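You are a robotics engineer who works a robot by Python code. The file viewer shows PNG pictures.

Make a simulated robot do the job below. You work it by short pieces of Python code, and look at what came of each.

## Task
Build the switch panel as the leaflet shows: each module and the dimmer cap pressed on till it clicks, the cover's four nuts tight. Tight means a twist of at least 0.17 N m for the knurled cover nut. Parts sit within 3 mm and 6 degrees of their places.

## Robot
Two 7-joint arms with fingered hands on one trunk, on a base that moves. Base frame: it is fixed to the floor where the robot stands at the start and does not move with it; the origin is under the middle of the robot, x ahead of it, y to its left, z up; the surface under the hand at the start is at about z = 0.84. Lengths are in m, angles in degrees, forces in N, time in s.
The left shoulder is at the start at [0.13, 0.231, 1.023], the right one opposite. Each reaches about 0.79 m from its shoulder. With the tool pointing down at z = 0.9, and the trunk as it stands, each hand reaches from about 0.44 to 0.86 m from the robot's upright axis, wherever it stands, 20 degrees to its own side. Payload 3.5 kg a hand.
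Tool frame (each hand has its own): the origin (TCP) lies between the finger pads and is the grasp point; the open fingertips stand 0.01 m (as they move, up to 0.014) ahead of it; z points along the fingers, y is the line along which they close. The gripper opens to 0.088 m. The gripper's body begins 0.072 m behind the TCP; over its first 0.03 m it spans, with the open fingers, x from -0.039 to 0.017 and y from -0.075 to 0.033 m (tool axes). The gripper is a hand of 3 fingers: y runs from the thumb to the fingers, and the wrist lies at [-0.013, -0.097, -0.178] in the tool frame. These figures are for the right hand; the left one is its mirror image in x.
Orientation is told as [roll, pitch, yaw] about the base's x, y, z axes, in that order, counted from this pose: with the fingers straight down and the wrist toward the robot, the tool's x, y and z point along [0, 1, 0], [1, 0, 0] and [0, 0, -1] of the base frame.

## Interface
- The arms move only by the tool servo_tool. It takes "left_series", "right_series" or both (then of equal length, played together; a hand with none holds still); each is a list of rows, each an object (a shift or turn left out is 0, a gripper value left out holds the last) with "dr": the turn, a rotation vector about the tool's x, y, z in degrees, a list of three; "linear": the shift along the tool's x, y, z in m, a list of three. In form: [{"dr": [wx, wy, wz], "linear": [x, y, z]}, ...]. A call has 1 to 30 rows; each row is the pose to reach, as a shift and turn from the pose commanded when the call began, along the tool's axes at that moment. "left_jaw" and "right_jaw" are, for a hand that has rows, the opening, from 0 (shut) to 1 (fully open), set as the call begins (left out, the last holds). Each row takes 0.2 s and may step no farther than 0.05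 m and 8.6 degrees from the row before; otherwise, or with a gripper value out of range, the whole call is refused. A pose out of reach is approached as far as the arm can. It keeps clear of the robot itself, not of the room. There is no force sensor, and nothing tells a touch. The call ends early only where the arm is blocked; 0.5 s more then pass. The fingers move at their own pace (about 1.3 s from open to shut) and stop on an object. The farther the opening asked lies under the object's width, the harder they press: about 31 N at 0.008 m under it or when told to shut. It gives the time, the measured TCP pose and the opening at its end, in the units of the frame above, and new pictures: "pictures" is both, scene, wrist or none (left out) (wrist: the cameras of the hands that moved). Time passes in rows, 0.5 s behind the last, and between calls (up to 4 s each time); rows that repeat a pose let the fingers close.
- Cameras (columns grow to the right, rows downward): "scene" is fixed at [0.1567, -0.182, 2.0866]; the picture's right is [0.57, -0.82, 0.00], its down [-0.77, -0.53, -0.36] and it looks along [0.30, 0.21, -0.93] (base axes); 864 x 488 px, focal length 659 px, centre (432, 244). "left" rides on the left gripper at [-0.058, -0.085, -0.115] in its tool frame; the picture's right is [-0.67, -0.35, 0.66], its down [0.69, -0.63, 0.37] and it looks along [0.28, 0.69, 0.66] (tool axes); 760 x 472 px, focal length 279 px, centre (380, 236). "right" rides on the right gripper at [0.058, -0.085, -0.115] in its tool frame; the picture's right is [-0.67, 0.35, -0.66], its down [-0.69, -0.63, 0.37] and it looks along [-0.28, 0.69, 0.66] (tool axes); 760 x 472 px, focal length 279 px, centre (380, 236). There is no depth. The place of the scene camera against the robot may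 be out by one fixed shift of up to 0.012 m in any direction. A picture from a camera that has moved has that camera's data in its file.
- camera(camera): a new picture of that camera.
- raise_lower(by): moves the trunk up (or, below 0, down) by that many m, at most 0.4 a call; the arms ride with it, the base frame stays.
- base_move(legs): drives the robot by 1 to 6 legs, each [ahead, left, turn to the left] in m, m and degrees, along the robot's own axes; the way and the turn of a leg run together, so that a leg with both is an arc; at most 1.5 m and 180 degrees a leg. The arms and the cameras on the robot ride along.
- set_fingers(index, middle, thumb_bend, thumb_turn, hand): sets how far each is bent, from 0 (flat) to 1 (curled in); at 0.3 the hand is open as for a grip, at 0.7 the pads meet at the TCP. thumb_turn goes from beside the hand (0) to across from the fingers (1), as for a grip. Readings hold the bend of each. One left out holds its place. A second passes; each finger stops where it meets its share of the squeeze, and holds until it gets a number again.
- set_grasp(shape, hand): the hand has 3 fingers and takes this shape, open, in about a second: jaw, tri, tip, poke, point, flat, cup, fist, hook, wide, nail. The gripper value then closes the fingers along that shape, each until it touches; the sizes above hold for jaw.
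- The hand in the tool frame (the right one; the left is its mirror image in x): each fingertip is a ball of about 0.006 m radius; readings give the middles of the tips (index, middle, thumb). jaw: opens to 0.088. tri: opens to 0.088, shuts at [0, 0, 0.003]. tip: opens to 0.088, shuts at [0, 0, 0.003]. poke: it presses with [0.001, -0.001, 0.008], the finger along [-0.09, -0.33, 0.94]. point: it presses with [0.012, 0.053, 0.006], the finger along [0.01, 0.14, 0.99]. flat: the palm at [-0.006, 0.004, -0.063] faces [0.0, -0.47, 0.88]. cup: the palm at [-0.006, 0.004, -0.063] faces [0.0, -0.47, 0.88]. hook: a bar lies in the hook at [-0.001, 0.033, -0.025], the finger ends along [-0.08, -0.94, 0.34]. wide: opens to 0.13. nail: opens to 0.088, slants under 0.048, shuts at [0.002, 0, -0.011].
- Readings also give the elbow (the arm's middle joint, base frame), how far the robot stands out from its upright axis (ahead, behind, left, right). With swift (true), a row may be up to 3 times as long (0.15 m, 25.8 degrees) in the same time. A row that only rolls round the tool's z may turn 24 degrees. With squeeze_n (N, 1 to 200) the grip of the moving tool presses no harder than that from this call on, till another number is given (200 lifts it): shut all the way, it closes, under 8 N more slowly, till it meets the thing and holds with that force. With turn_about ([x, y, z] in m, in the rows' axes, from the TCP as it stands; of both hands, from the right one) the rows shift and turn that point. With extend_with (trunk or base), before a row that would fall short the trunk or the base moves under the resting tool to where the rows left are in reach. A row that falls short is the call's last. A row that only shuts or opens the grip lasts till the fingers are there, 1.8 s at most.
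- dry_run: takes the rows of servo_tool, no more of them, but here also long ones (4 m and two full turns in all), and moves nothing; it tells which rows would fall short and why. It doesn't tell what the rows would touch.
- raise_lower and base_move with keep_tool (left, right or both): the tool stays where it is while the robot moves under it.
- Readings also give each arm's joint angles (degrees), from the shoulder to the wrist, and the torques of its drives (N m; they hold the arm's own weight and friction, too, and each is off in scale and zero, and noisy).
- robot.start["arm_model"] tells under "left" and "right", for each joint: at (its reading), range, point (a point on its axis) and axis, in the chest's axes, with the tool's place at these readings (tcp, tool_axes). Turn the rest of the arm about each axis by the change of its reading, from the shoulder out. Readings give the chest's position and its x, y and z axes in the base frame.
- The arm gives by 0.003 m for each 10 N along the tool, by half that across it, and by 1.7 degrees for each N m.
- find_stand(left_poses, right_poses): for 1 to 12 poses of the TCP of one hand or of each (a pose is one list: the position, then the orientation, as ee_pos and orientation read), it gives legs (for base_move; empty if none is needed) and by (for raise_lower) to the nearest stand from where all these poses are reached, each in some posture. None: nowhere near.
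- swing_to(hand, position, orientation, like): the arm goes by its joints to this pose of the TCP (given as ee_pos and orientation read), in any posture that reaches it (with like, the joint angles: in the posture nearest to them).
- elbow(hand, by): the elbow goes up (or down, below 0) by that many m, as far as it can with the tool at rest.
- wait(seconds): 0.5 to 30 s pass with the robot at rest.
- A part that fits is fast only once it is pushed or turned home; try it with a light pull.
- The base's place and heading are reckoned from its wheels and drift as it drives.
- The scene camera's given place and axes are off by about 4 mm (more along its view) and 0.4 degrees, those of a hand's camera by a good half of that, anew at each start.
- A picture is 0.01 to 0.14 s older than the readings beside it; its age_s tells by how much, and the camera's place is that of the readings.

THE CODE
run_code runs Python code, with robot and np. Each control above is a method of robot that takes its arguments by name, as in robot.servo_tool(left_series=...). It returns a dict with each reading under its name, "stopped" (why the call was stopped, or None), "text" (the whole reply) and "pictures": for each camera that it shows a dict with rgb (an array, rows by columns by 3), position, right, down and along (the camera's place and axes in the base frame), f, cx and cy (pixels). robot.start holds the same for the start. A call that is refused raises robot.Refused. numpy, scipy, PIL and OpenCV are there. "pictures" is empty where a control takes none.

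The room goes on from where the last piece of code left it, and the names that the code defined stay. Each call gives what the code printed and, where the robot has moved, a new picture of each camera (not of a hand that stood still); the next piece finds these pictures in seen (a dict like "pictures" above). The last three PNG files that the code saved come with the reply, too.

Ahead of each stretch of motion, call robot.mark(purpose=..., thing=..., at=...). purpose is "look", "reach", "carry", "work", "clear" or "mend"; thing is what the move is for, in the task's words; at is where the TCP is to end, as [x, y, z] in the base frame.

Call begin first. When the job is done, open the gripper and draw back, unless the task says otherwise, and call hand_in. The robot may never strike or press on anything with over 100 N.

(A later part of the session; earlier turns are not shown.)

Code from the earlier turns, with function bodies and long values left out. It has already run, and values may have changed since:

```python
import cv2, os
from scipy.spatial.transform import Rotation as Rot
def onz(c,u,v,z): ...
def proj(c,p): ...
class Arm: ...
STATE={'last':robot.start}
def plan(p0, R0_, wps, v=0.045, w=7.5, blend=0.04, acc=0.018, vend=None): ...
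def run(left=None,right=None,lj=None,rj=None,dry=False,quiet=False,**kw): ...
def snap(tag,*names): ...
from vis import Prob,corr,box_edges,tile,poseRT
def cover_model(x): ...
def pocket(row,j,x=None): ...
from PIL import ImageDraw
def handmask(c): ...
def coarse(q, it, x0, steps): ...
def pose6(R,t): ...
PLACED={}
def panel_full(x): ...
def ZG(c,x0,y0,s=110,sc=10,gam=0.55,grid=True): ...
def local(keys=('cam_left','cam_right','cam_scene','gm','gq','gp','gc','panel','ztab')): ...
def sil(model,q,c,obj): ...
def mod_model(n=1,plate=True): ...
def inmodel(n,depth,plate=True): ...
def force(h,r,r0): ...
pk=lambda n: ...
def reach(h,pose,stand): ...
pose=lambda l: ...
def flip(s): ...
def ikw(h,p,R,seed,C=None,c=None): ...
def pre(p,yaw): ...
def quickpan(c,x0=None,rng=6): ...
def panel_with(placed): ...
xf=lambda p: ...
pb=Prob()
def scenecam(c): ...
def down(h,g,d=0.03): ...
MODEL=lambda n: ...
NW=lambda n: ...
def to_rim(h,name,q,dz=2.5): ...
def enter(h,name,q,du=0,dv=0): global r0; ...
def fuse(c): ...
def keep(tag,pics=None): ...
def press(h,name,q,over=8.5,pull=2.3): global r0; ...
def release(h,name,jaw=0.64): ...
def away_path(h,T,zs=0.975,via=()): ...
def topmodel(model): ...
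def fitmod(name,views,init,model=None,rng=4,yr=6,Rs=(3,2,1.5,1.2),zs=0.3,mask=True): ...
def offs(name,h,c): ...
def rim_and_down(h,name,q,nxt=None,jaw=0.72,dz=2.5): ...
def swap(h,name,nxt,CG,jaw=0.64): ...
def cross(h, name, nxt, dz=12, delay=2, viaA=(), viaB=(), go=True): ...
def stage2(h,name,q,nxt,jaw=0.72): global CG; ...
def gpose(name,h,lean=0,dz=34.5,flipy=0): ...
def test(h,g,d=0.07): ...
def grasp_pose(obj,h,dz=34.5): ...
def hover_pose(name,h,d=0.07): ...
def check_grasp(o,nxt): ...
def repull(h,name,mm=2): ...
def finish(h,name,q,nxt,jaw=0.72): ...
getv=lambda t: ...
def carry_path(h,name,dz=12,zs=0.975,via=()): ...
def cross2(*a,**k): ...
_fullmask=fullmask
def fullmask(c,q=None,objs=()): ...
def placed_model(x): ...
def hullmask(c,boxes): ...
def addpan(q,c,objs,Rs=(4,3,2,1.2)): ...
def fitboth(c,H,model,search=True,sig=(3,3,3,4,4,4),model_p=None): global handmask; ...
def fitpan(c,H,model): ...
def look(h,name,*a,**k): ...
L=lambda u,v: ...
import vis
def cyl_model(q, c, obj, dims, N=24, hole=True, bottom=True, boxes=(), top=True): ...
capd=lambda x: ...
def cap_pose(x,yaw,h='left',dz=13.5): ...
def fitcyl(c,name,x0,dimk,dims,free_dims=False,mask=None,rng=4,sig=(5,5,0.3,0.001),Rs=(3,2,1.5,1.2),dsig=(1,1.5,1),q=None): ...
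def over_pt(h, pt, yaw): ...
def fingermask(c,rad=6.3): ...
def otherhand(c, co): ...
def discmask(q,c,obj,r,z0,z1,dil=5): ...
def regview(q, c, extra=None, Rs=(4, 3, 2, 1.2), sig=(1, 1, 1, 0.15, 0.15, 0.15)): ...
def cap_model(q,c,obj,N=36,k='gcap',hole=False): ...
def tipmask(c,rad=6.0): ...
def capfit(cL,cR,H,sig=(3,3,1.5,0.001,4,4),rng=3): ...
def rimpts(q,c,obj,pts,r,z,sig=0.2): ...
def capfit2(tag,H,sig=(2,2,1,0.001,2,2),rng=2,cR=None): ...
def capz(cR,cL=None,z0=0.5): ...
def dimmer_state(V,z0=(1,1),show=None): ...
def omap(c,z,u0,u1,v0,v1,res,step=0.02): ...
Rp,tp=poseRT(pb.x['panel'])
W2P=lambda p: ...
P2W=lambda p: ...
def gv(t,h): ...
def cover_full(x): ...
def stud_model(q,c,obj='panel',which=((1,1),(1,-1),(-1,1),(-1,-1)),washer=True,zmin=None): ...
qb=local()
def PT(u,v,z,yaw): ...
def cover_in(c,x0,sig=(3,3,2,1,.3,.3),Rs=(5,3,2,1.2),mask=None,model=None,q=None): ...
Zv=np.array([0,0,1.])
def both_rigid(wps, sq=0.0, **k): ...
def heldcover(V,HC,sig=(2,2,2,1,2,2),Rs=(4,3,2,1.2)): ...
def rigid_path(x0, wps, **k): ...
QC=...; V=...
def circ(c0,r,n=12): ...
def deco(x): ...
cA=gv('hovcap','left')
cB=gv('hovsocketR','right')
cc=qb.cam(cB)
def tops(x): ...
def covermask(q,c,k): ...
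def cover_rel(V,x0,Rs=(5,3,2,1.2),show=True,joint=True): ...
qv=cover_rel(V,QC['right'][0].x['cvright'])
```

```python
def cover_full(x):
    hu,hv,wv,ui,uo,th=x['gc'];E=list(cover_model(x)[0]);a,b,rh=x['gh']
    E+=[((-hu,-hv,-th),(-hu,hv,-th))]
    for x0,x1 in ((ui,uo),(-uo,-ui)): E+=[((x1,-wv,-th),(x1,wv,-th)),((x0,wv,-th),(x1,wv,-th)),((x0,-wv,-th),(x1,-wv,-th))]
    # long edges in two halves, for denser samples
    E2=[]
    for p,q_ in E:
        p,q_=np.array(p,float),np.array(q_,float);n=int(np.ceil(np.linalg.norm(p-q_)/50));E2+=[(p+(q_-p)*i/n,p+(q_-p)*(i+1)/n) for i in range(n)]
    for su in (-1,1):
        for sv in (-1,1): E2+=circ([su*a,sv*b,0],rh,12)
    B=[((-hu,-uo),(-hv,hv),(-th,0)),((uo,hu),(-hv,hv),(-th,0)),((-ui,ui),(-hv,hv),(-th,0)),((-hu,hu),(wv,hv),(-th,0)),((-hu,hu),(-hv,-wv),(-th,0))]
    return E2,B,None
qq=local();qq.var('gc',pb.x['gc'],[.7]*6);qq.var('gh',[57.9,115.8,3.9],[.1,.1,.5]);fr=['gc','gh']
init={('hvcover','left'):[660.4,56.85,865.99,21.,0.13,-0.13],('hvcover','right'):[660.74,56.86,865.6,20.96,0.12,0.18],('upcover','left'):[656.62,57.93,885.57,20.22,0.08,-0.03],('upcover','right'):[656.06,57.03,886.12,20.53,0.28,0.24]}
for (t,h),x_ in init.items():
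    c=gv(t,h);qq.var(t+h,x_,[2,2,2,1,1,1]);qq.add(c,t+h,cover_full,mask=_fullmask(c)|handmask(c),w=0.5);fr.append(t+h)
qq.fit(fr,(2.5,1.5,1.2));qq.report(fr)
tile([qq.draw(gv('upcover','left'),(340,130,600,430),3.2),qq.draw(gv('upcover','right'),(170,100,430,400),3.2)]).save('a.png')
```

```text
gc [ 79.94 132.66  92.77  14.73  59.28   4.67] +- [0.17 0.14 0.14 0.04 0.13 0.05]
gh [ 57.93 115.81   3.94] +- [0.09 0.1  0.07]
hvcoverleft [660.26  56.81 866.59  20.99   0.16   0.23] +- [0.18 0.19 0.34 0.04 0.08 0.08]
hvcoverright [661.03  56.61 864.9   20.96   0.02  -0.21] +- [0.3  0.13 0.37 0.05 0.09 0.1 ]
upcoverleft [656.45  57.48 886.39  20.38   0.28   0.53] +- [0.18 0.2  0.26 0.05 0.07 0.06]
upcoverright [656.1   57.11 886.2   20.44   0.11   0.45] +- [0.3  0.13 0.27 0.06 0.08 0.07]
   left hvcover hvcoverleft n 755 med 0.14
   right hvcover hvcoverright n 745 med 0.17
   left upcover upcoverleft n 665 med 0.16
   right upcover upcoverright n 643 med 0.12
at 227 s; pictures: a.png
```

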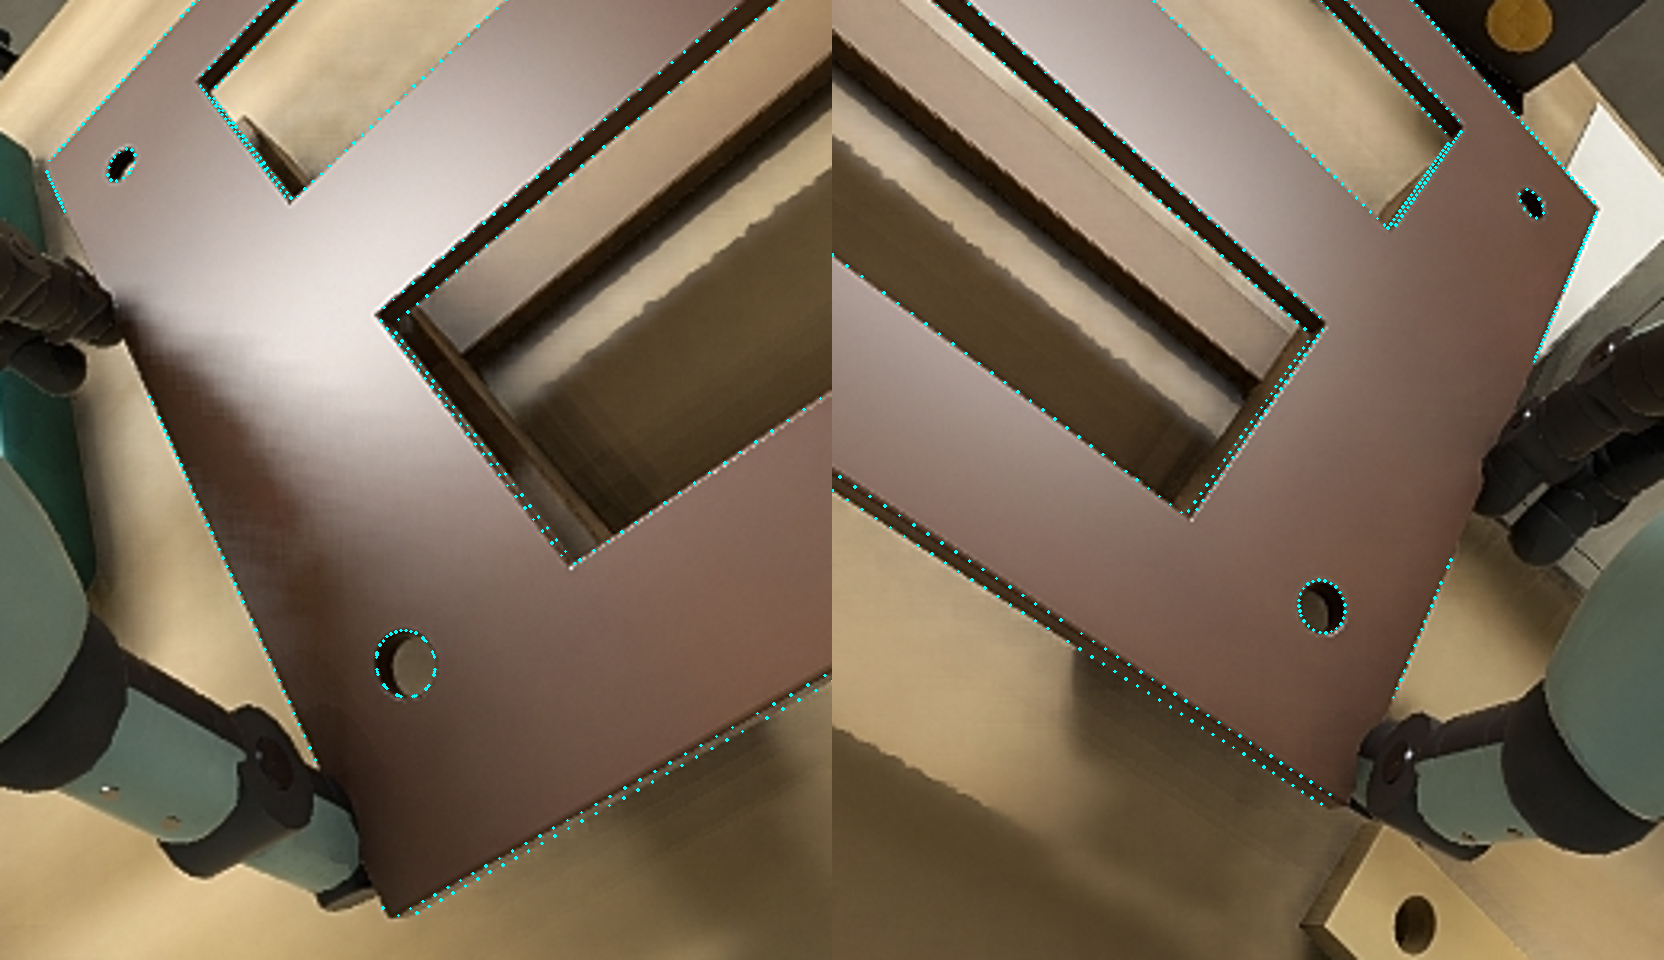

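```python
pb.x['gc']=qq.x['gc'].copy();pb.x['gh']=qq.x['gh'].copy()
qv=cover_rel(V,qv.x['cv'],Rs=(3,2,1.2))
```

```text
v_lefthovcover [-0.47 -1.06  1.26 -0.26  0.08 -0.03] +- [0.35 0.23 0.22 0.09 0.12 0.05]
   left hovcover panel n 201 med 0.17
cvleft [466.02 -53.78 925.17  21.43   0.31   2.19] +- [0.04 0.04 0.07 0.03 0.04 0.03]
   left hovcover cvleft n 579 med 0.15
left holes vs studs far/near [[-2.26, -0.02, 25.99], [-2.17, -0.89, 30.42]]
v_righthovcover [ 0.58 -1.42  1.18 -0.22 -0.01  0.06] +- [0.43 0.26 0.42 0.1  0.13 0.05]
   right hovcover panel n 177 med 0.21
cvright [463.78 -53.08 926.61  20.97   0.24   2.85] +- [0.07 0.03 0.08 0.03 0.04 0.04]
   right hovcover cvright n 529 med 0.14
right holes vs studs far/near [[-3.43, 0.97, 25.63], [-3.28, 1.04, 31.41]]
cv [465.39 -52.97 925.28  21.13   0.25   2.21] +- [0.1  0.07 0.16 0.06 0.07 0.07]
   left hovcover cv n 532 med 0.13
   left hovcover panel n 199 med 0.22
   right hovcover cv n 658 med 0.18
   right hovcover panel n 174 med 0.28
joint: centre [-1.53  0.51 31.68] rpy [0.25 2.21 0.13]
 holes FL,NL,FR,NR [[-2.0, 0.7, 25.9], [-1.9, 0.4, 30.4], [-1.5, 0.7, 24.9], [-1.4, 0.4, 29.4]]
at 227 s; pictures: a.png
```

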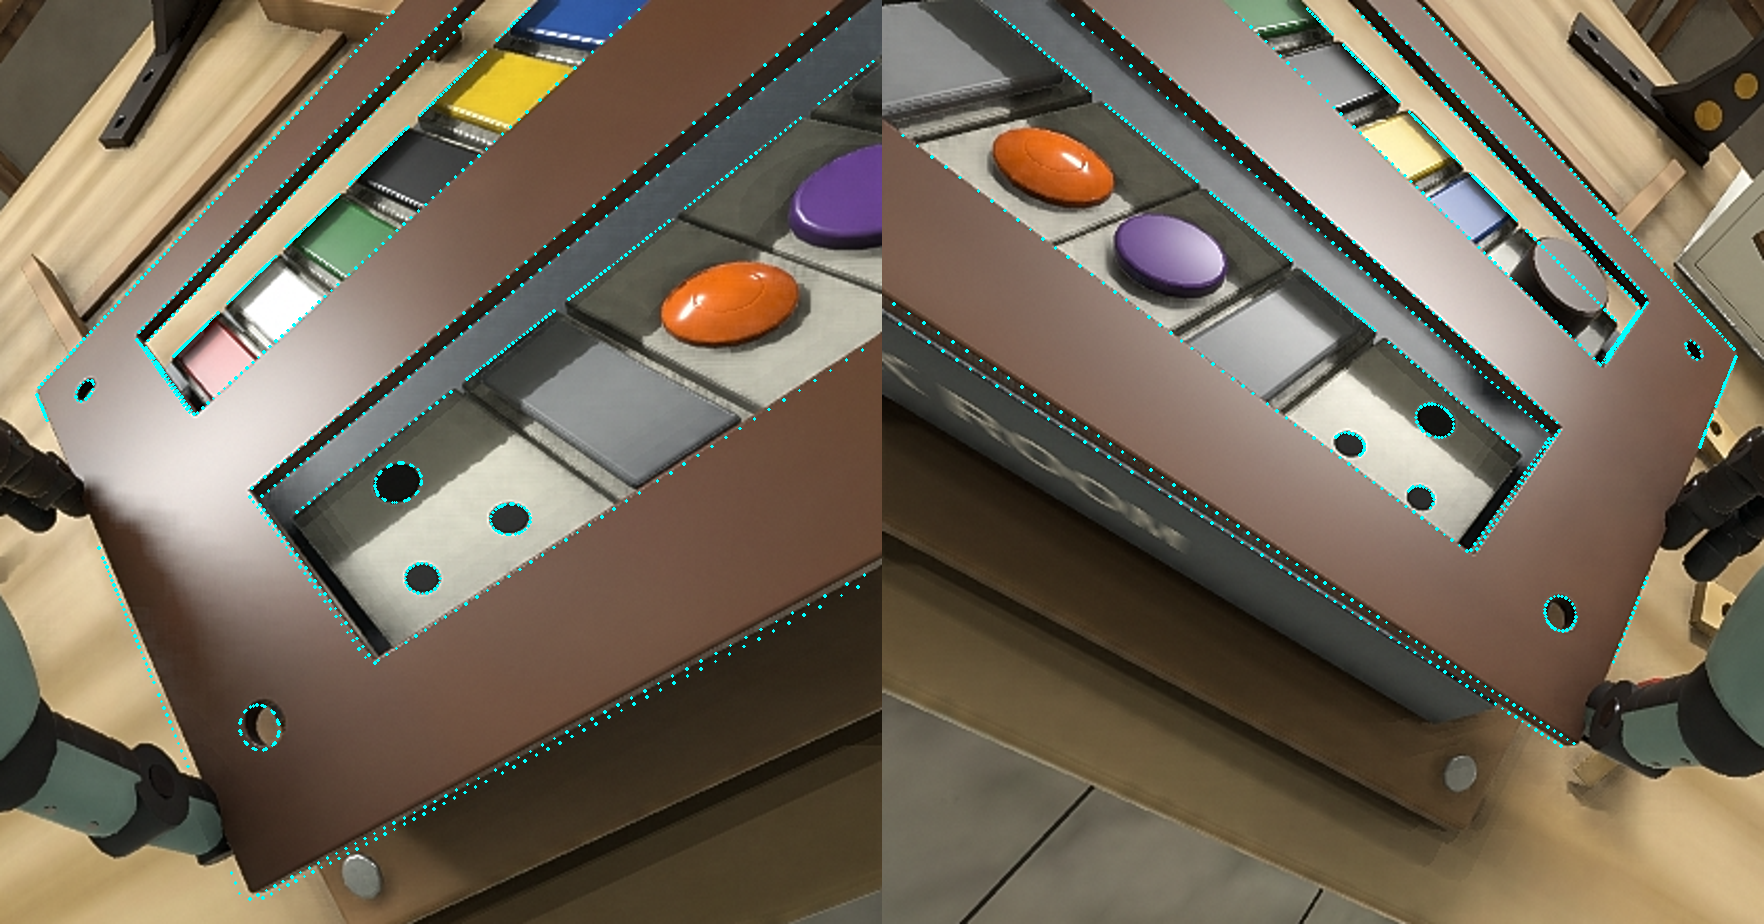

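```python
cL,cR=V['left'],V['right']
PTS={'left':[((-79.9,132.7),(460.5,424.3)),((-57.9,115.8),(465.7,344.3)),((-14.7,92.8),(459,233.3)),((-59.3,92.8),(519.5,313.3)),((59.3,92.8),(405.2,160.5)),((14.7,92.8),(432.9,197.6)),((57.9,115.8),(381,184.8)),((79.9,132.7),(358,187))],
'right':[((-79.9,-132.7),(330,353)),((-57.9,-115.8),(323,292)),((-14.7,-92.8),(323,204)),((-59.3,-92.8),(281.5,263)),((59.3,-92.8),(364.5,144)),((14.7,-92.8),(344,174)),((57.9,-115.8),(386.5,166.5)),((79.9,-132.7),(406.5,169))]}
def cornertiles(c,pts,s=24,sc=9):
    ims=[]
    for _,(u,v) in pts:
        x0,y0=int(u)-s//2,int(v)-s//2;im=ZG(c,x0,y0,s,sc,0.6);d=ImageDraw.Draw(im);a,b=(u-x0)*sc,(v-y0)*sc
        d.line([a-7,b,a+7,b],fill=(0,255,255));d.line([a,b-7,a,b+7],fill=(0,255,255));ims.append(im)
    return ims
tile(cornertiles(cL,PTS['left'],24,12)+cornertiles(cR,PTS['right'],24,12),4).save('a.png')
```

```text
at 227 s; pictures: a.png
```

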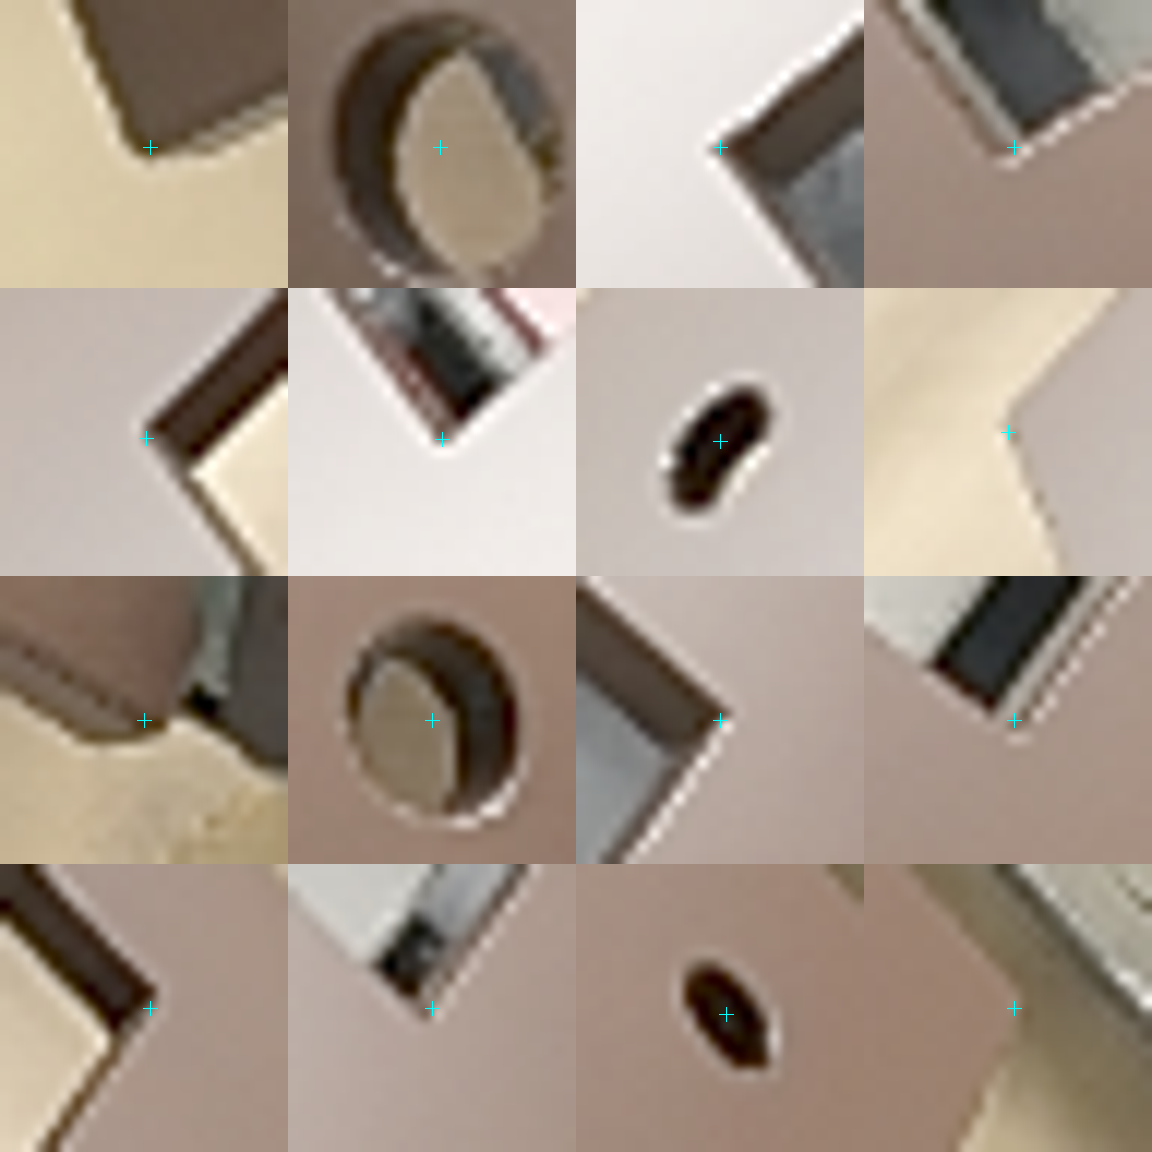

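```python
UV={'left':[(459.5,425.6),(466.5,344.4),(458.0,233.5),(519.0,315.0),(404.9,159.9),(433,198.3),(381.2,185.7),(357.8,186.2)],
'right':[(331.3,354.2),(323.2,292),(324.2,203.4),(281.8,264.7),(365.2,142.8),(343.7,175.2),(386.6,166.5),(407.3,168.5)]}
def cover_near(x):
    E,B,_=cover_full(x);return [e for e in E if abs(e[0][2])<1e-6],B,None
def report_cv(q,k):
    Rc,tc=poseRT(q.x[k]);print(k,'centre',W2P(tc).round(2),'rpy',Rot.from_matrix(Rp.T@Rc).as_euler('xyz',degrees=True).round(2),
      ' holes FL,NL,FR,NR',[(W2P(tc+Rc@np.array([su*58,s*116,-4])*1e-3)-[su*58,s*116,0]).round(1).tolist() for s in (1,-1) for su in (1,-1)])
q=local()
for k in ('gh','gst','gsk','gcap'): q.x[k]=pb.x[k]
its={}
for h,c in V.items():
    k='cv'+h;kv='v_'+h+c['tag'];q.var(k,qv.x['cv'],(5,5,5,2,3,3));q.var(kv,np.zeros(6),(1,1,1,.15,.15,.15));hm=_fullmask(c)|handmask(c)
    q.items=[];q.pts=[];q.add(c,'panel',tops,mask=covermask(qv,c,'cv')|hm);q.fit([kv],(3,2,1.2));b=q.items;q.items=[]
    for (P_,_),uv in zip(PTS[h],UV[h]): q.addpt(c,k,lambda x,P_=P_:np.array([P_[0],P_[1],0.]),uv,0.5)
    q.solve([k],edges=False);report_cv(q,k);print([ (proj(q.cam(c),q.world(k,[*P_,0]))-uv).round(1).tolist() for (P_,_),uv in zip(PTS[h],UV[h])])
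    q.pts=[];q.add(c,k,cover_near,mask=hm,w=0.5);q.fit([k],(1.5,1.2,1.2));q.report([k]);report_cv(q,k);its[h]=q.items+b
q.var('cv',(q.x['cvleft']+q.x['cvright'])/2,(3,3,3,1,2,2));q.items=[]
for h in V: q.items+=[dict(its[h][0],obj='cv'),its[h][1]]
fr=['cv']+['v_'+h+c['tag'] for h,c in V.items()];q.solve(fr);q.fit(fr,(1.5,1.2));q.report(fr);report_cv(q,'cv')
tile([q.draw(V['left'],(340,0,760,440),2.1),q.draw(V['right'],(0,0,420,440),2.1)]).save('a.png');qv2=q
```

```text
cvleft centre [-0.52  0.07 31.4 ] rpy [-0.33  1.77  0.33]  holes FL,NL,FR,NR [[-1.4, 0.4, 24.9], [-1.3, -0.3, 28.5], [0.0, 0.4, 26.3], [0.1, -0.3, 29.9]]
[[0.2, 0.3], [-0.2, -0.2], [1.0, 0.2], [-0.5, -0.2], [-0.1, -0.1], [0.1, 0.1], [0.2, 0.1], [-0.1, -0.2]]
cvleft [466.55 -53.02 924.22  21.42   0.29   1.91] +- [0.08 0.09 0.14 0.05 0.08 0.07]
   left hovcover cvleft n 452 med 0.2
cvleft centre [-0.46  0.05 30.62] rpy [0.29 1.91 0.42]  holes FL,NL,FR,NR [[-1.5, 0.5, 25.3], [-1.4, -0.4, 29.1], [0.2, 0.5, 24.1], [0.3, -0.3, 28.0]]
cvright centre [ 0.16  0.05 30.7 ] rpy [0.91 1.61 0.08]  holes FL,NL,FR,NR [[-0.1, 0.2, 26.9], [-0.0, 0.0, 30.2], [0.1, 0.2, 23.2], [0.2, 0.0, 26.5]]
[[0.1, 0.3], [-0.2, -0.3], [-0.2, 0.2], [0.2, -0.1], [0.6, 0.0], [-0.2, -0.0], [-0.0, 0.3], [-0.2, -0.4]]
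cvright [467.56 -52.65 922.85  20.97   0.18   1.77] +- [0.14 0.07 0.16 0.06 0.09 0.08]
   right hovcover cvright n 461 med 0.14
cvright centre [ 0.62  0.03 29.25] rpy [ 0.18  1.77 -0.03]  holes FL,NL,FR,NR [[0.5, 0.0, 23.8], [0.6, 0.1, 27.4], [0.4, 0.0, 23.1], [0.4, 0.1, 26.7]]
cv [466.56 -52.96 924.02  21.34   0.38   1.87] +- [0.11 0.08 0.18 0.06 0.08 0.08]
v_lefthovcover [-0.39 -1.    1.37 -0.2   0.06  0.  ] +- [0.26 0.19 0.2  0.07 0.09 0.04]
v_righthovcover [ 1.55 -1.21  0.39 -0.15 -0.2  -0.01] +- [0.3  0.23 0.31 0.09 0.1  0.04]
   left hovcover cv n 452 med 0.17
   left hovcover panel n 201 med 0.18
   right hovcover cv n 462 med 0.19
   right hovcover panel n 178 med 0.28
cv centre [-0.43  0.1  30.42] rpy [0.38 1.87 0.34]  holes FL,NL,FR,NR [[-1.2, 0.5, 25.3], [-1.2, -0.2, 29.1], [0.1, 0.5, 23.8], [0.1, -0.2, 27.5]]
at 227 s; pictures: a.png
```

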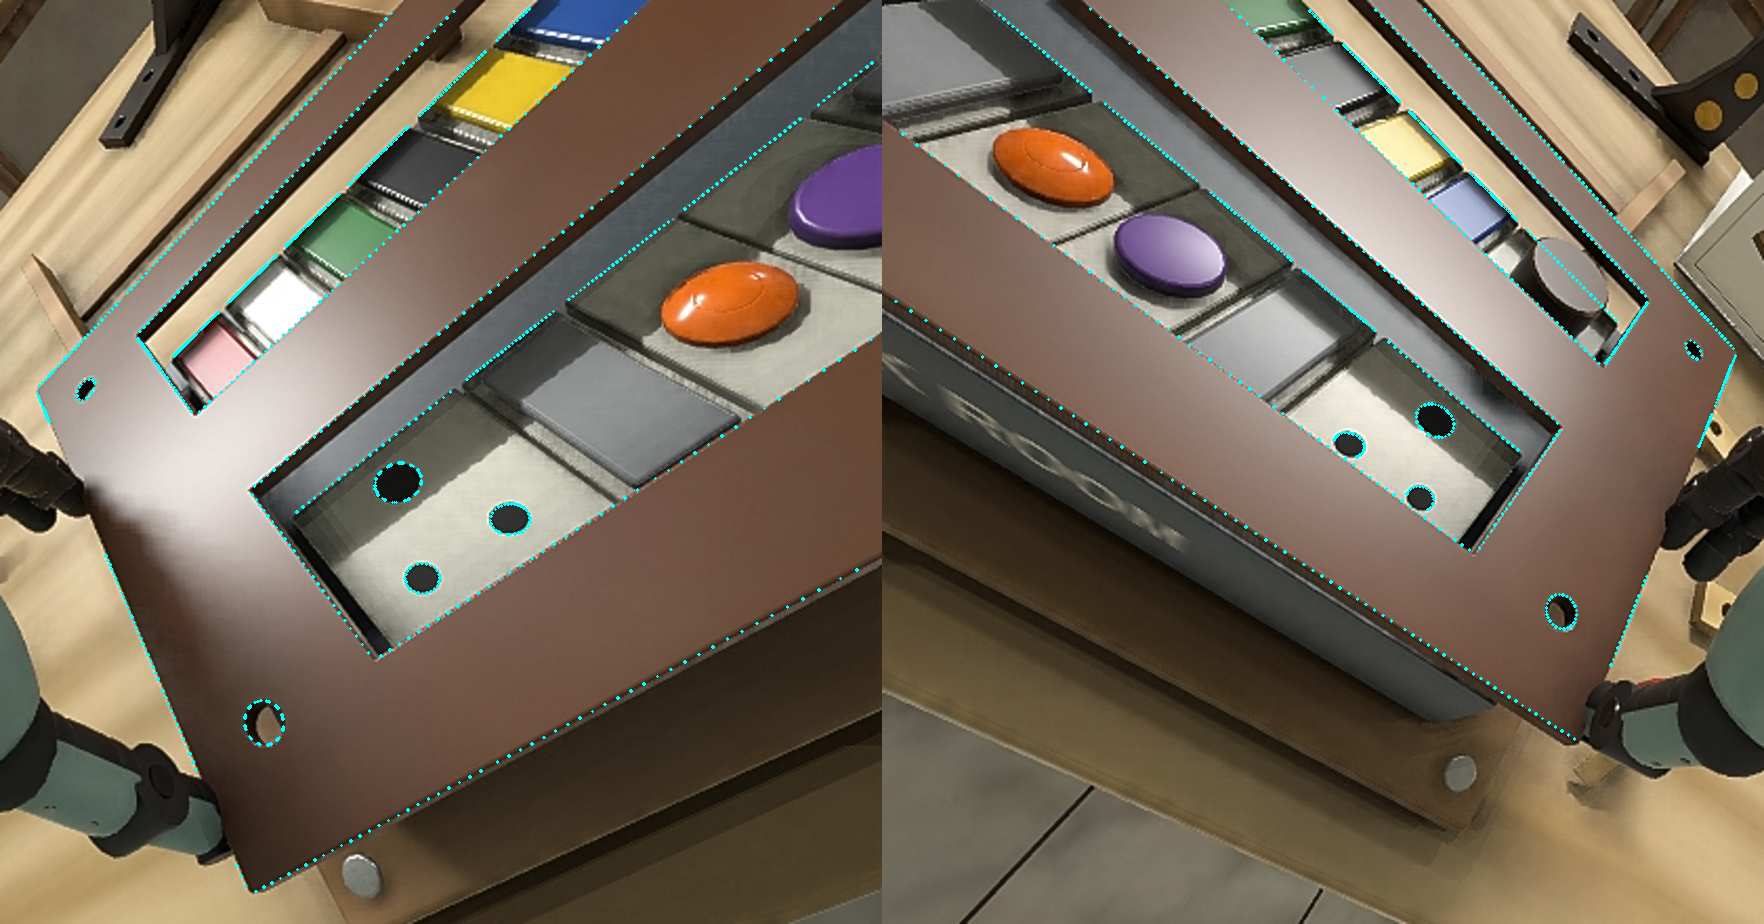

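```python
x0=qv2.x['cv'].copy();x0[3]=21.0+0.36
r1=STATE['last']
a1=rigid_path(x0,[(P2W([0,0,25.5]),Rp)],v=0.003,acc=0.002,vend=0.002,w=1.0)
for h in a1:
    p,R=a1[h][-1];a1[h]+=plan(p,R,[(p-Zv*0.0075,R)],v=0.003,acc=0.002,vend=0.002)
print(len(a1['left']))
robot.mark(purpose='carry',thing='cover',at=P2W([-19,139,5]).tolist())
r=run(**a1);print(r['left_fingertips'],r['right_fingertips'])
for h in ('left','right'): print(h,(Rp.T@force(h,r,r1)).round(1))
def cover_rel2(V,xs,tag=''):
    q=local()
    for k in ('gh','gst','gsk','gcap'): q.x[k]=pb.x[k]
    its={}
    for h,c in V.items():
        k='cv'+h;kv='v_'+h+c['tag'];p,Rt=c['tcp'];x_=pose6(Rt@xs[h][0],p+Rt@xs[h][1]);q.var(k,x_,(3,3,3,1,2,2));hm=_fullmask(c)|handmask(c);q.items=[]
        q.add(c,k,cover_near,mask=hm,w=0.5);e=np.eye(6);s_=np.arange(-2,2.1,.67);coarse(q,q.items[0],x_,[(e[0],s_),(e[1],s_),(e[2],s_)]);q.prior[k]=(q.x[k].copy(),q.prior[k][1]);q.fit([k],(3,2,1.5,1.2));a=q.items;q.items=[]
        Rc,tc=poseRT(q.x[k]);xs[h]=(Rt.T@Rc,Rt.T@(tc-p));print(h,'tips in cover',(((p+c['tips']@Rt.T)-tc)@Rc*1e3).round(1).tolist())
        q.var(kv,np.zeros(6),(1,1,1,.15,.15,.15));q.add(c,'panel',tops,mask=covermask(q,c,k)|hm);q.fit([kv],(3,2,1.2));b=q.items;q.items=a;q.solve([k]);q.fit([k],(1.5,1.2));q.items=a+b;q.report([k]);report_cv(q,k);its[h]=a+b
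    q.items=sum(its.values(),[])
    tile([q.draw(V['left'],(340,0,760,440),2.1),q.draw(V['right'],(0,0,420,440),2.1)]).save('a.png');return q
XS={}
for h,c in V.items():
    cc=qv2.cam(c);c0_=pb.cam(c);Rd=vis.camM(cc)@vis.camM(c0_).T;p,Rt=c['tcp'];Rt2=Rd@Rt;p2=cc['position']+Rd@(p-c0_['position']);Rc,tc=poseRT(qv2.x['cv']);XS[h]=(Rt2.T@Rc,Rt2.T@(tc-p2))
V=snap('oncover','left','right');qv=cover_rel2(V,XS)
```

```text
8
left t 229.0 pos [0.4013 0.0704 0.9102] ori [-0.2, -1.7, 24.8] w 0.0752 err mm [-0.   5.1  1.1] q [120.8, 43.3, -78.3, 114.1, 104.6, -112.7, 138.9]
right t 229.0 pos [ 0.4775 -0.1976  0.9098] ori [-0.4, -1.8, 16.3] w 0.0431 err mm [ 1.3 -4.2 -1.5] q [89.7, 101.2, -56.1, 135.6, 97.2, -85.5, 93.4]
left joints allow a turn about the tool's z of: [150.0, -70.0]
right joints allow a turn about the tool's z of: [50.0, -110.0]
[[-0.0051, 0.0416, 0.0043], [0.0087, 0.05, 0.0031], [0.0019, -0.0458, -0.0002]] [[0.0052, 0.0281, 0.0022], [-0.0082, 0.027, 0.0031], [0.0003, -0.0276, 0.0019]]
force by hand N [-0.  -1.4 -0.1] dtau [ 0.43 -0.62  0.05  0.71 -0.11  0.14  0.03]
left [-0.6 -1.3 -0.1]
force by hand N [-1.9  0.1  0.3] dtau [-0.73  0.41  0.42  1.24  0.07  0.16 -0.01]
right [-1.8  0.8  0.3]
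left tips in cover [[25.6, 135.8, -4.8], [33.0, 150.2, -3.4], [-62.1, 136.9, -2.5]]
cvleft [466.11 -52.67 910.97  20.73  -0.11  -0.17] +- [0.07 0.08 0.12 0.06 0.08 0.06]
   left oncover cvleft n 462 med 0.12
   left oncover panel n 41 med 0.16
cvleft centre [-0.74  0.54 17.37] rpy [-0.11 -0.17 -0.27]  holes FL,NL,FR,NR [[-0.2, 0.3, 13.3], [-0.2, 0.8, 13.0], [-1.3, 0.3, 13.8], [-1.3, 0.8, 13.4]]
right tips in cover [[-12.4, -137.0, -2.1], [-14.5, -150.3, -3.0], [-68.3, -137.4, -3.1]]
cvright [466.26 -52.35 910.73  21.13  -0.26  -0.31] +- [0.15 0.07 0.16 0.07 0.09 0.08]
   right oncover cvright n 451 med 0.14
   right oncover panel n 36 med 0.1
cvright centre [-0.49  0.78 17.13] rpy [-0.26 -0.31  0.13]  holes FL,NL,FR,NR [[-0.7, 0.9, 12.9], [-0.7, 0.6, 12.3], [-0.2, 0.9, 14.0], [-0.2, 0.6, 13.3]]
at 229 s; pictures: scene, right, left, a.png
```

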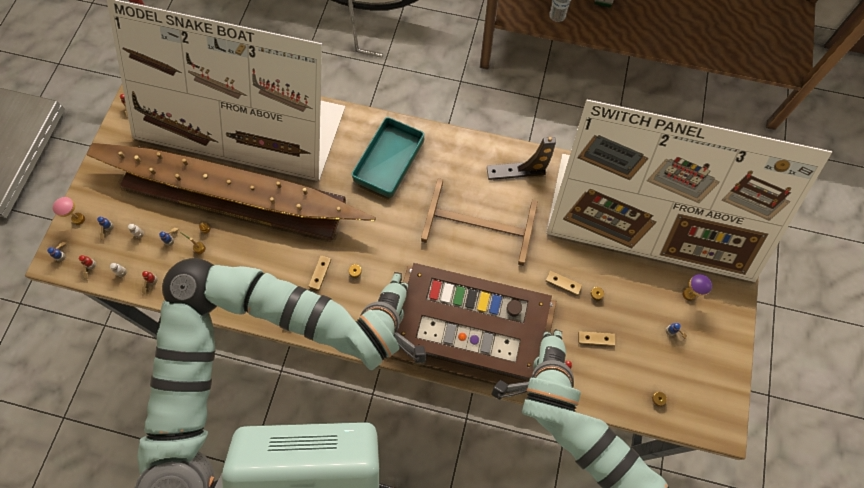

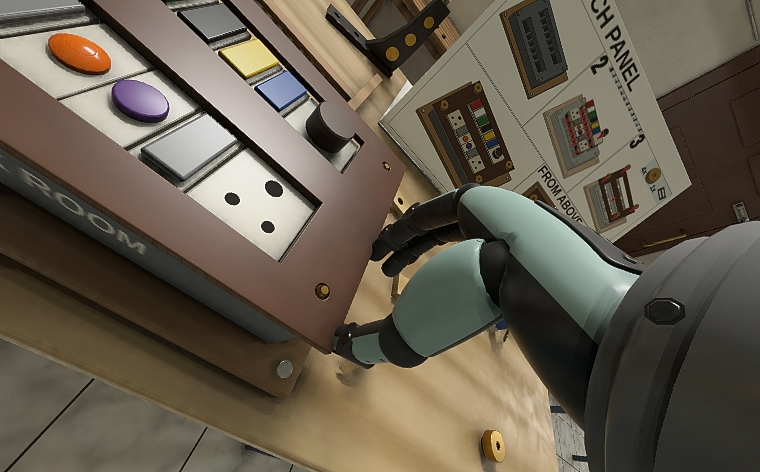

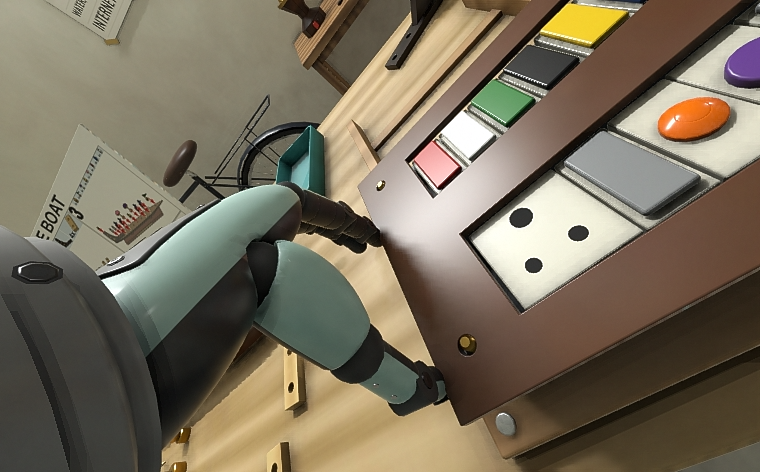

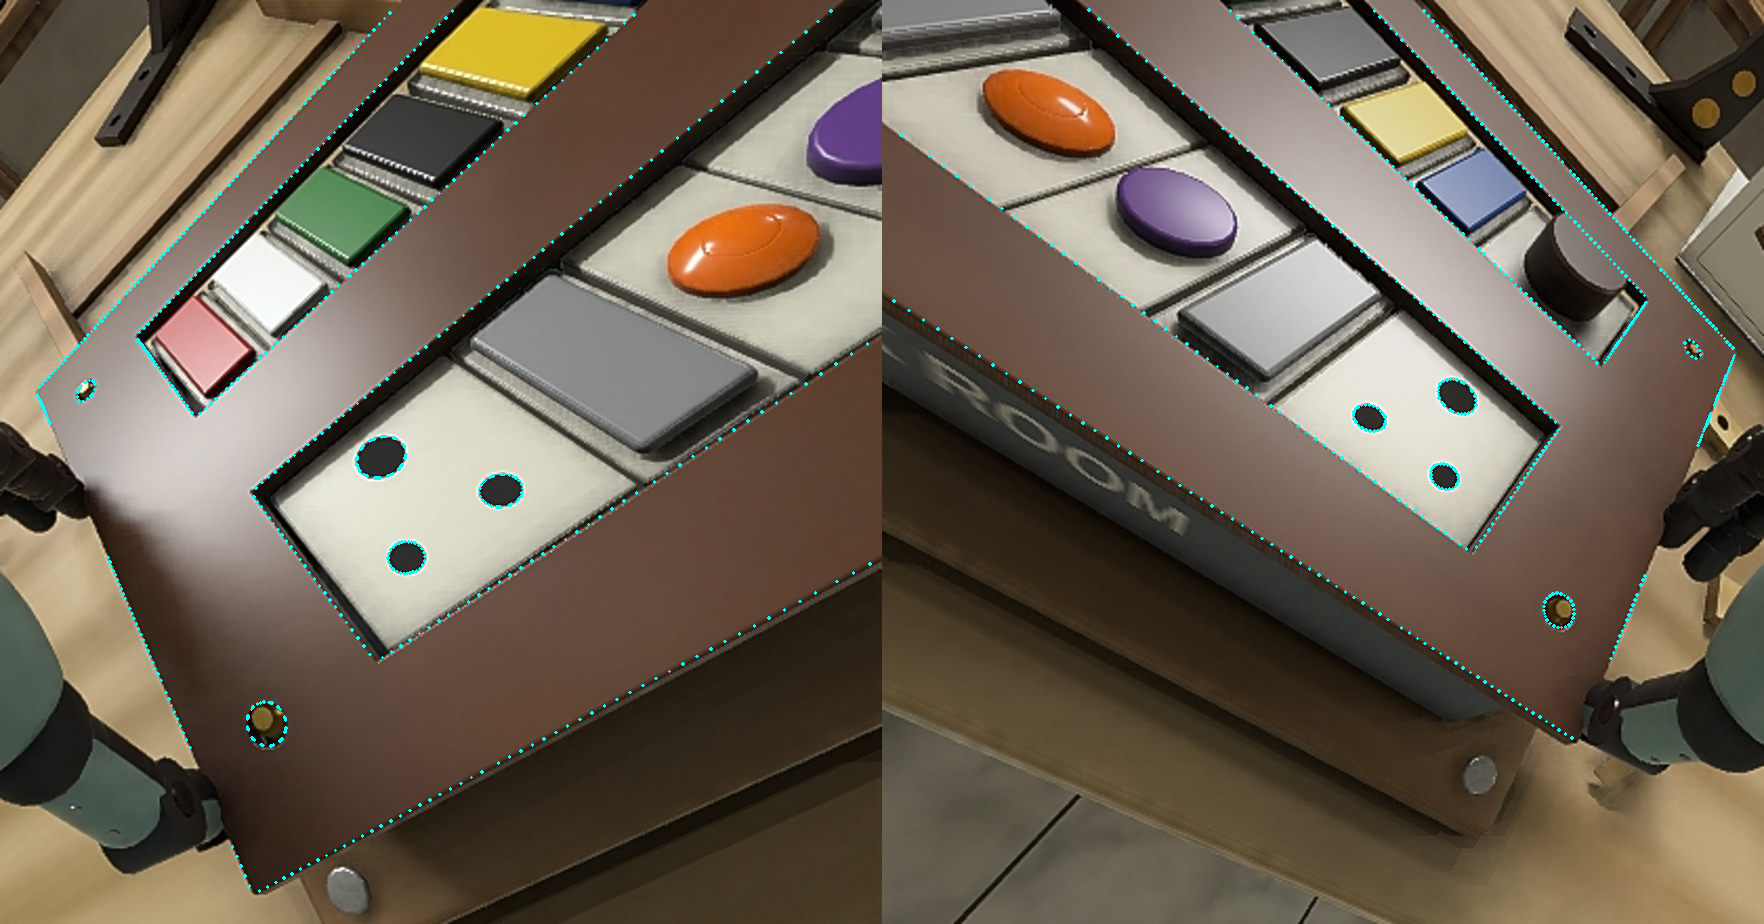

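```python
r1=STATE['last']
a=both_rigid([(0.4,-0.5,-3),(0.4,-0.5,-11.7)],acc=0.002,vend=0.002,v=0.004,blend=0.002)
r=run(**a);print(r['left_fingertips'],r['right_fingertips'])
for h in ('left','right'): print(h,(Rp.T@force(h,r,r1)).round(1))
V=snap('seatcover','left','right')
```

```text
left t 232.9 pos [0.4026 0.0695 0.8988] ori [-0.2, -1.6, 24.7] w 0.0753 err mm [0.7 4.5 1.4] q [118.0, 42.3, -77.9, 114.0, 102.3, -113.3, 139.3]
right t 232.9 pos [ 0.4783 -0.1981  0.8998] ori [-0.4, -1.9, 16.2] w 0.0423 err mm [ 1.5 -4.3  0.2] q [87.6, 100.8, -57.1, 136.0, 93.8, -83.6, 94.1]
left joints allow a turn about the tool's z of: [150.0, -70.0]
right joints allow a turn about the tool's z of: [50.0, -110.0]
[[-0.0048, 0.043, 0.0041], [0.0087, 0.05, 0.0031], [0.0028, -0.0455, 0.0006]] [[0.0051, 0.0265, 0.0045], [-0.0082, 0.027, 0.0031], [-0.0002, -0.0282, 0.002]]
force by hand N [ 0.5  0.3 -4.4] dtau [-1.49 -0.53 -1.67  0.35  0.26  0.11  0.  ]
left [ 0.6  0.1 -4.4]
force by hand N [-0.6 -1.5 -1.8] dtau [-1.    0.17 -0.75  0.38  0.13 -0.29 -0.04]
right [-1.1 -1.2 -1.8]
at 233 s; pictures: scene, right, left
```

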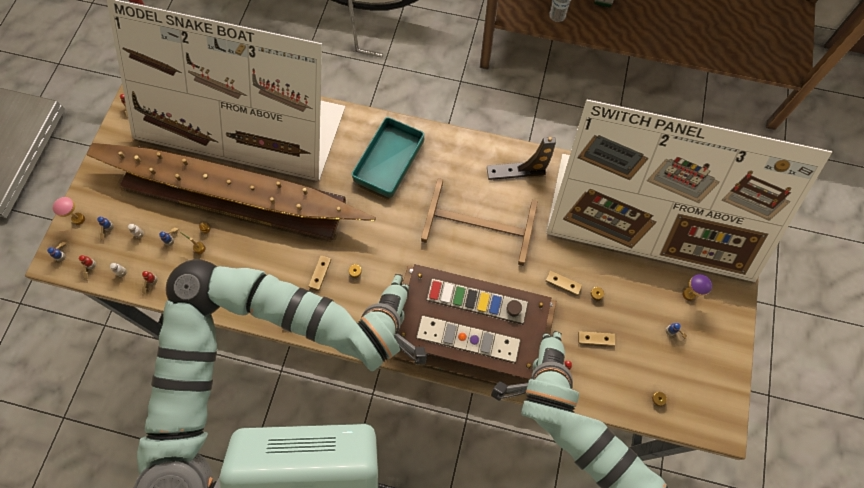

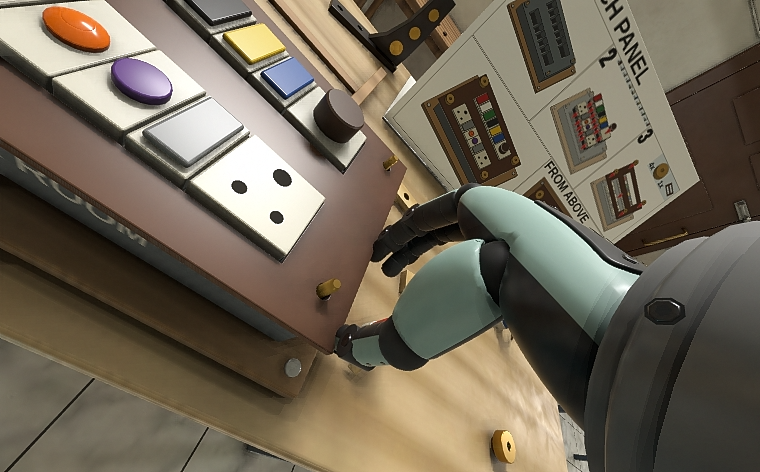

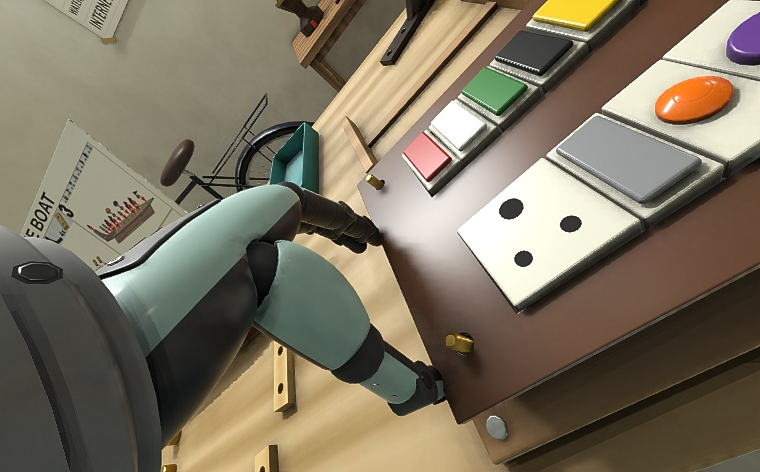

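```python
Vseat=V
pb.x['gnut']=np.array([12.4,10,0.0,3.5])
def nutview(c,x0,free=False,name='nut',mask=None,rng=4,sig=(5,5,0.3,.001),q=None,Rs=(3,2,1.5,1.2)):
    q=q or local();q.var('gnut',pb.x['gnut'],[1,1.5,.01,.5]);q.var(name,x0,sig);it0=q.items;q.items=[]
    q.add(c,name,cap_model(q,c,name,24,'gnut',True),mask=mask)
    if rng:
        s=np.arange(-rng,rng+.1,1.0);e=np.eye(len(x0));coarse(q,q.items[0],q.x[name],[(e[0],s),(e[1],s)])
    fr=[name]+(['gnut'] if free else []);q.fit(fr,Rs);q.report(fr);q.items+=it0;return q
zt=pb.x['ztab'][0]
ims=[];q=local();q.var('gnut',pb.x['gnut'],[1,1.5,.01,.5]);fr=['gnut']
for t,h,uv in (('cldimmer','right',(274,227)),('hvdimmer','right',(234,265)),('hovcap','left',(488,125)),('hvcover','right',(417,459))):
    c=gv(t,h);p_=onz(pb.cam(c),*uv,(zt+10)*1e-3)*1e3;k='n'+t;q.var(k,[p_[0],p_[1],zt,0],[3,3,.4,.001]);q.add(c,k,cap_model(q,c,k,24,'gnut',True));fr.append(k)
q.fit(fr,(3,2,1.5,1.2));q.report(fr);pb.x['gnut']=q.x['gnut'].copy()
for it in q.items: ims.append(q.around(it['c'],it['obj'],70,420,5))
NUT={'A':np.mean([q.x[k][:2] for k in fr[1:]],0)}
for nm,t,h,uv in (('B','seatcover','right',(506,445)),('C','pugray2','left',(264,364)),('D','hvgray2b','left',(545,88))):
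    c=gv(t,h);p_=onz(pb.cam(c),*uv,(zt+10)*1e-3)*1e3;qn=nutview(c,[p_[0],p_[1],zt,0]);NUT[nm]=qn.x['nut'][:2].copy();ims.append(qn.around(c,'nut',70,420,5))
tile(ims,4).save('a.png');print({k:(v.round(1),W2P(np.r_[v,zt]*1e-3).round(0)) for k,v in NUT.items()})
sc=scenecam(snap('sc233','scene')['scene']);print([onz(sc,u,v,0.8526).round(4) for u,v in ((597.5,293.5),(659.5,399),(355.5,270.5),(212.5,271.5))])
omap(sc,0.8526,-0.2,0.2,-0.45,0.65,0.0007,0.05).save('b.png')
```

```text
gnut [12.   10.24  0.    3.66] +- [0.05 0.2  0.01 0.06]
ncldimmer [ 666.16 -216.73  842.58    0.  ] +- [0.22 0.15 0.36 0.  ]
nhvdimmer [ 665.22 -217.09  842.61    0.  ] +- [0.17 0.12 0.38 0.  ]
nhovcap [ 667.65 -217.91  842.65   -0.  ] +- [0.46 0.14 0.38 0.  ]
nhvcover [ 665.31 -217.7   842.74    0.  ] +- [0.26 0.42 0.39 0.  ]
   right cldimmer ncldimmer n 54 med 0.24
   right hvdimmer nhvdimmer n 47 med 0.19
   left hovcap nhovcap n 47 med 0.22
   right hvcover nhvcover n 34 med 0.39
nut [ 556.14 -415.12  842.63   -0.  ] +- [0.35 0.48 0.29 0.  ]
   right seatcover nut n 50 med 0.3
nut [430.61 203.99 842.62   0.  ] +- [0.22 0.61 0.29 0.  ]
   left pugray2 nut n 39 med 0.26
nut [262.95 423.79 842.6    0.  ] +- [0.26 0.23 0.29 0.  ]
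   left hvgray2b nut n 49 med 0.22
{'A': (array([ 666.1, -217.4]), array([ 127., -225.,  -51.])), 'B': (array([ 556.1, -415.1]), array([ -47., -370.,  -51.])), 'C': (array([430.6, 204. ]), array([ 58., 253., -51.])), 'D': (array([262.9, 423.8]), array([-20., 518., -51.]))}
[array([ 0.6648, -0.2162,  0.8526]), array([ 0.5541, -0.4106,  0.8526]), array([0.4297, 0.1975, 0.8526]), array([0.2654, 0.4255, 0.8526])]
at 235 s; pictures: a.png, b.png
```

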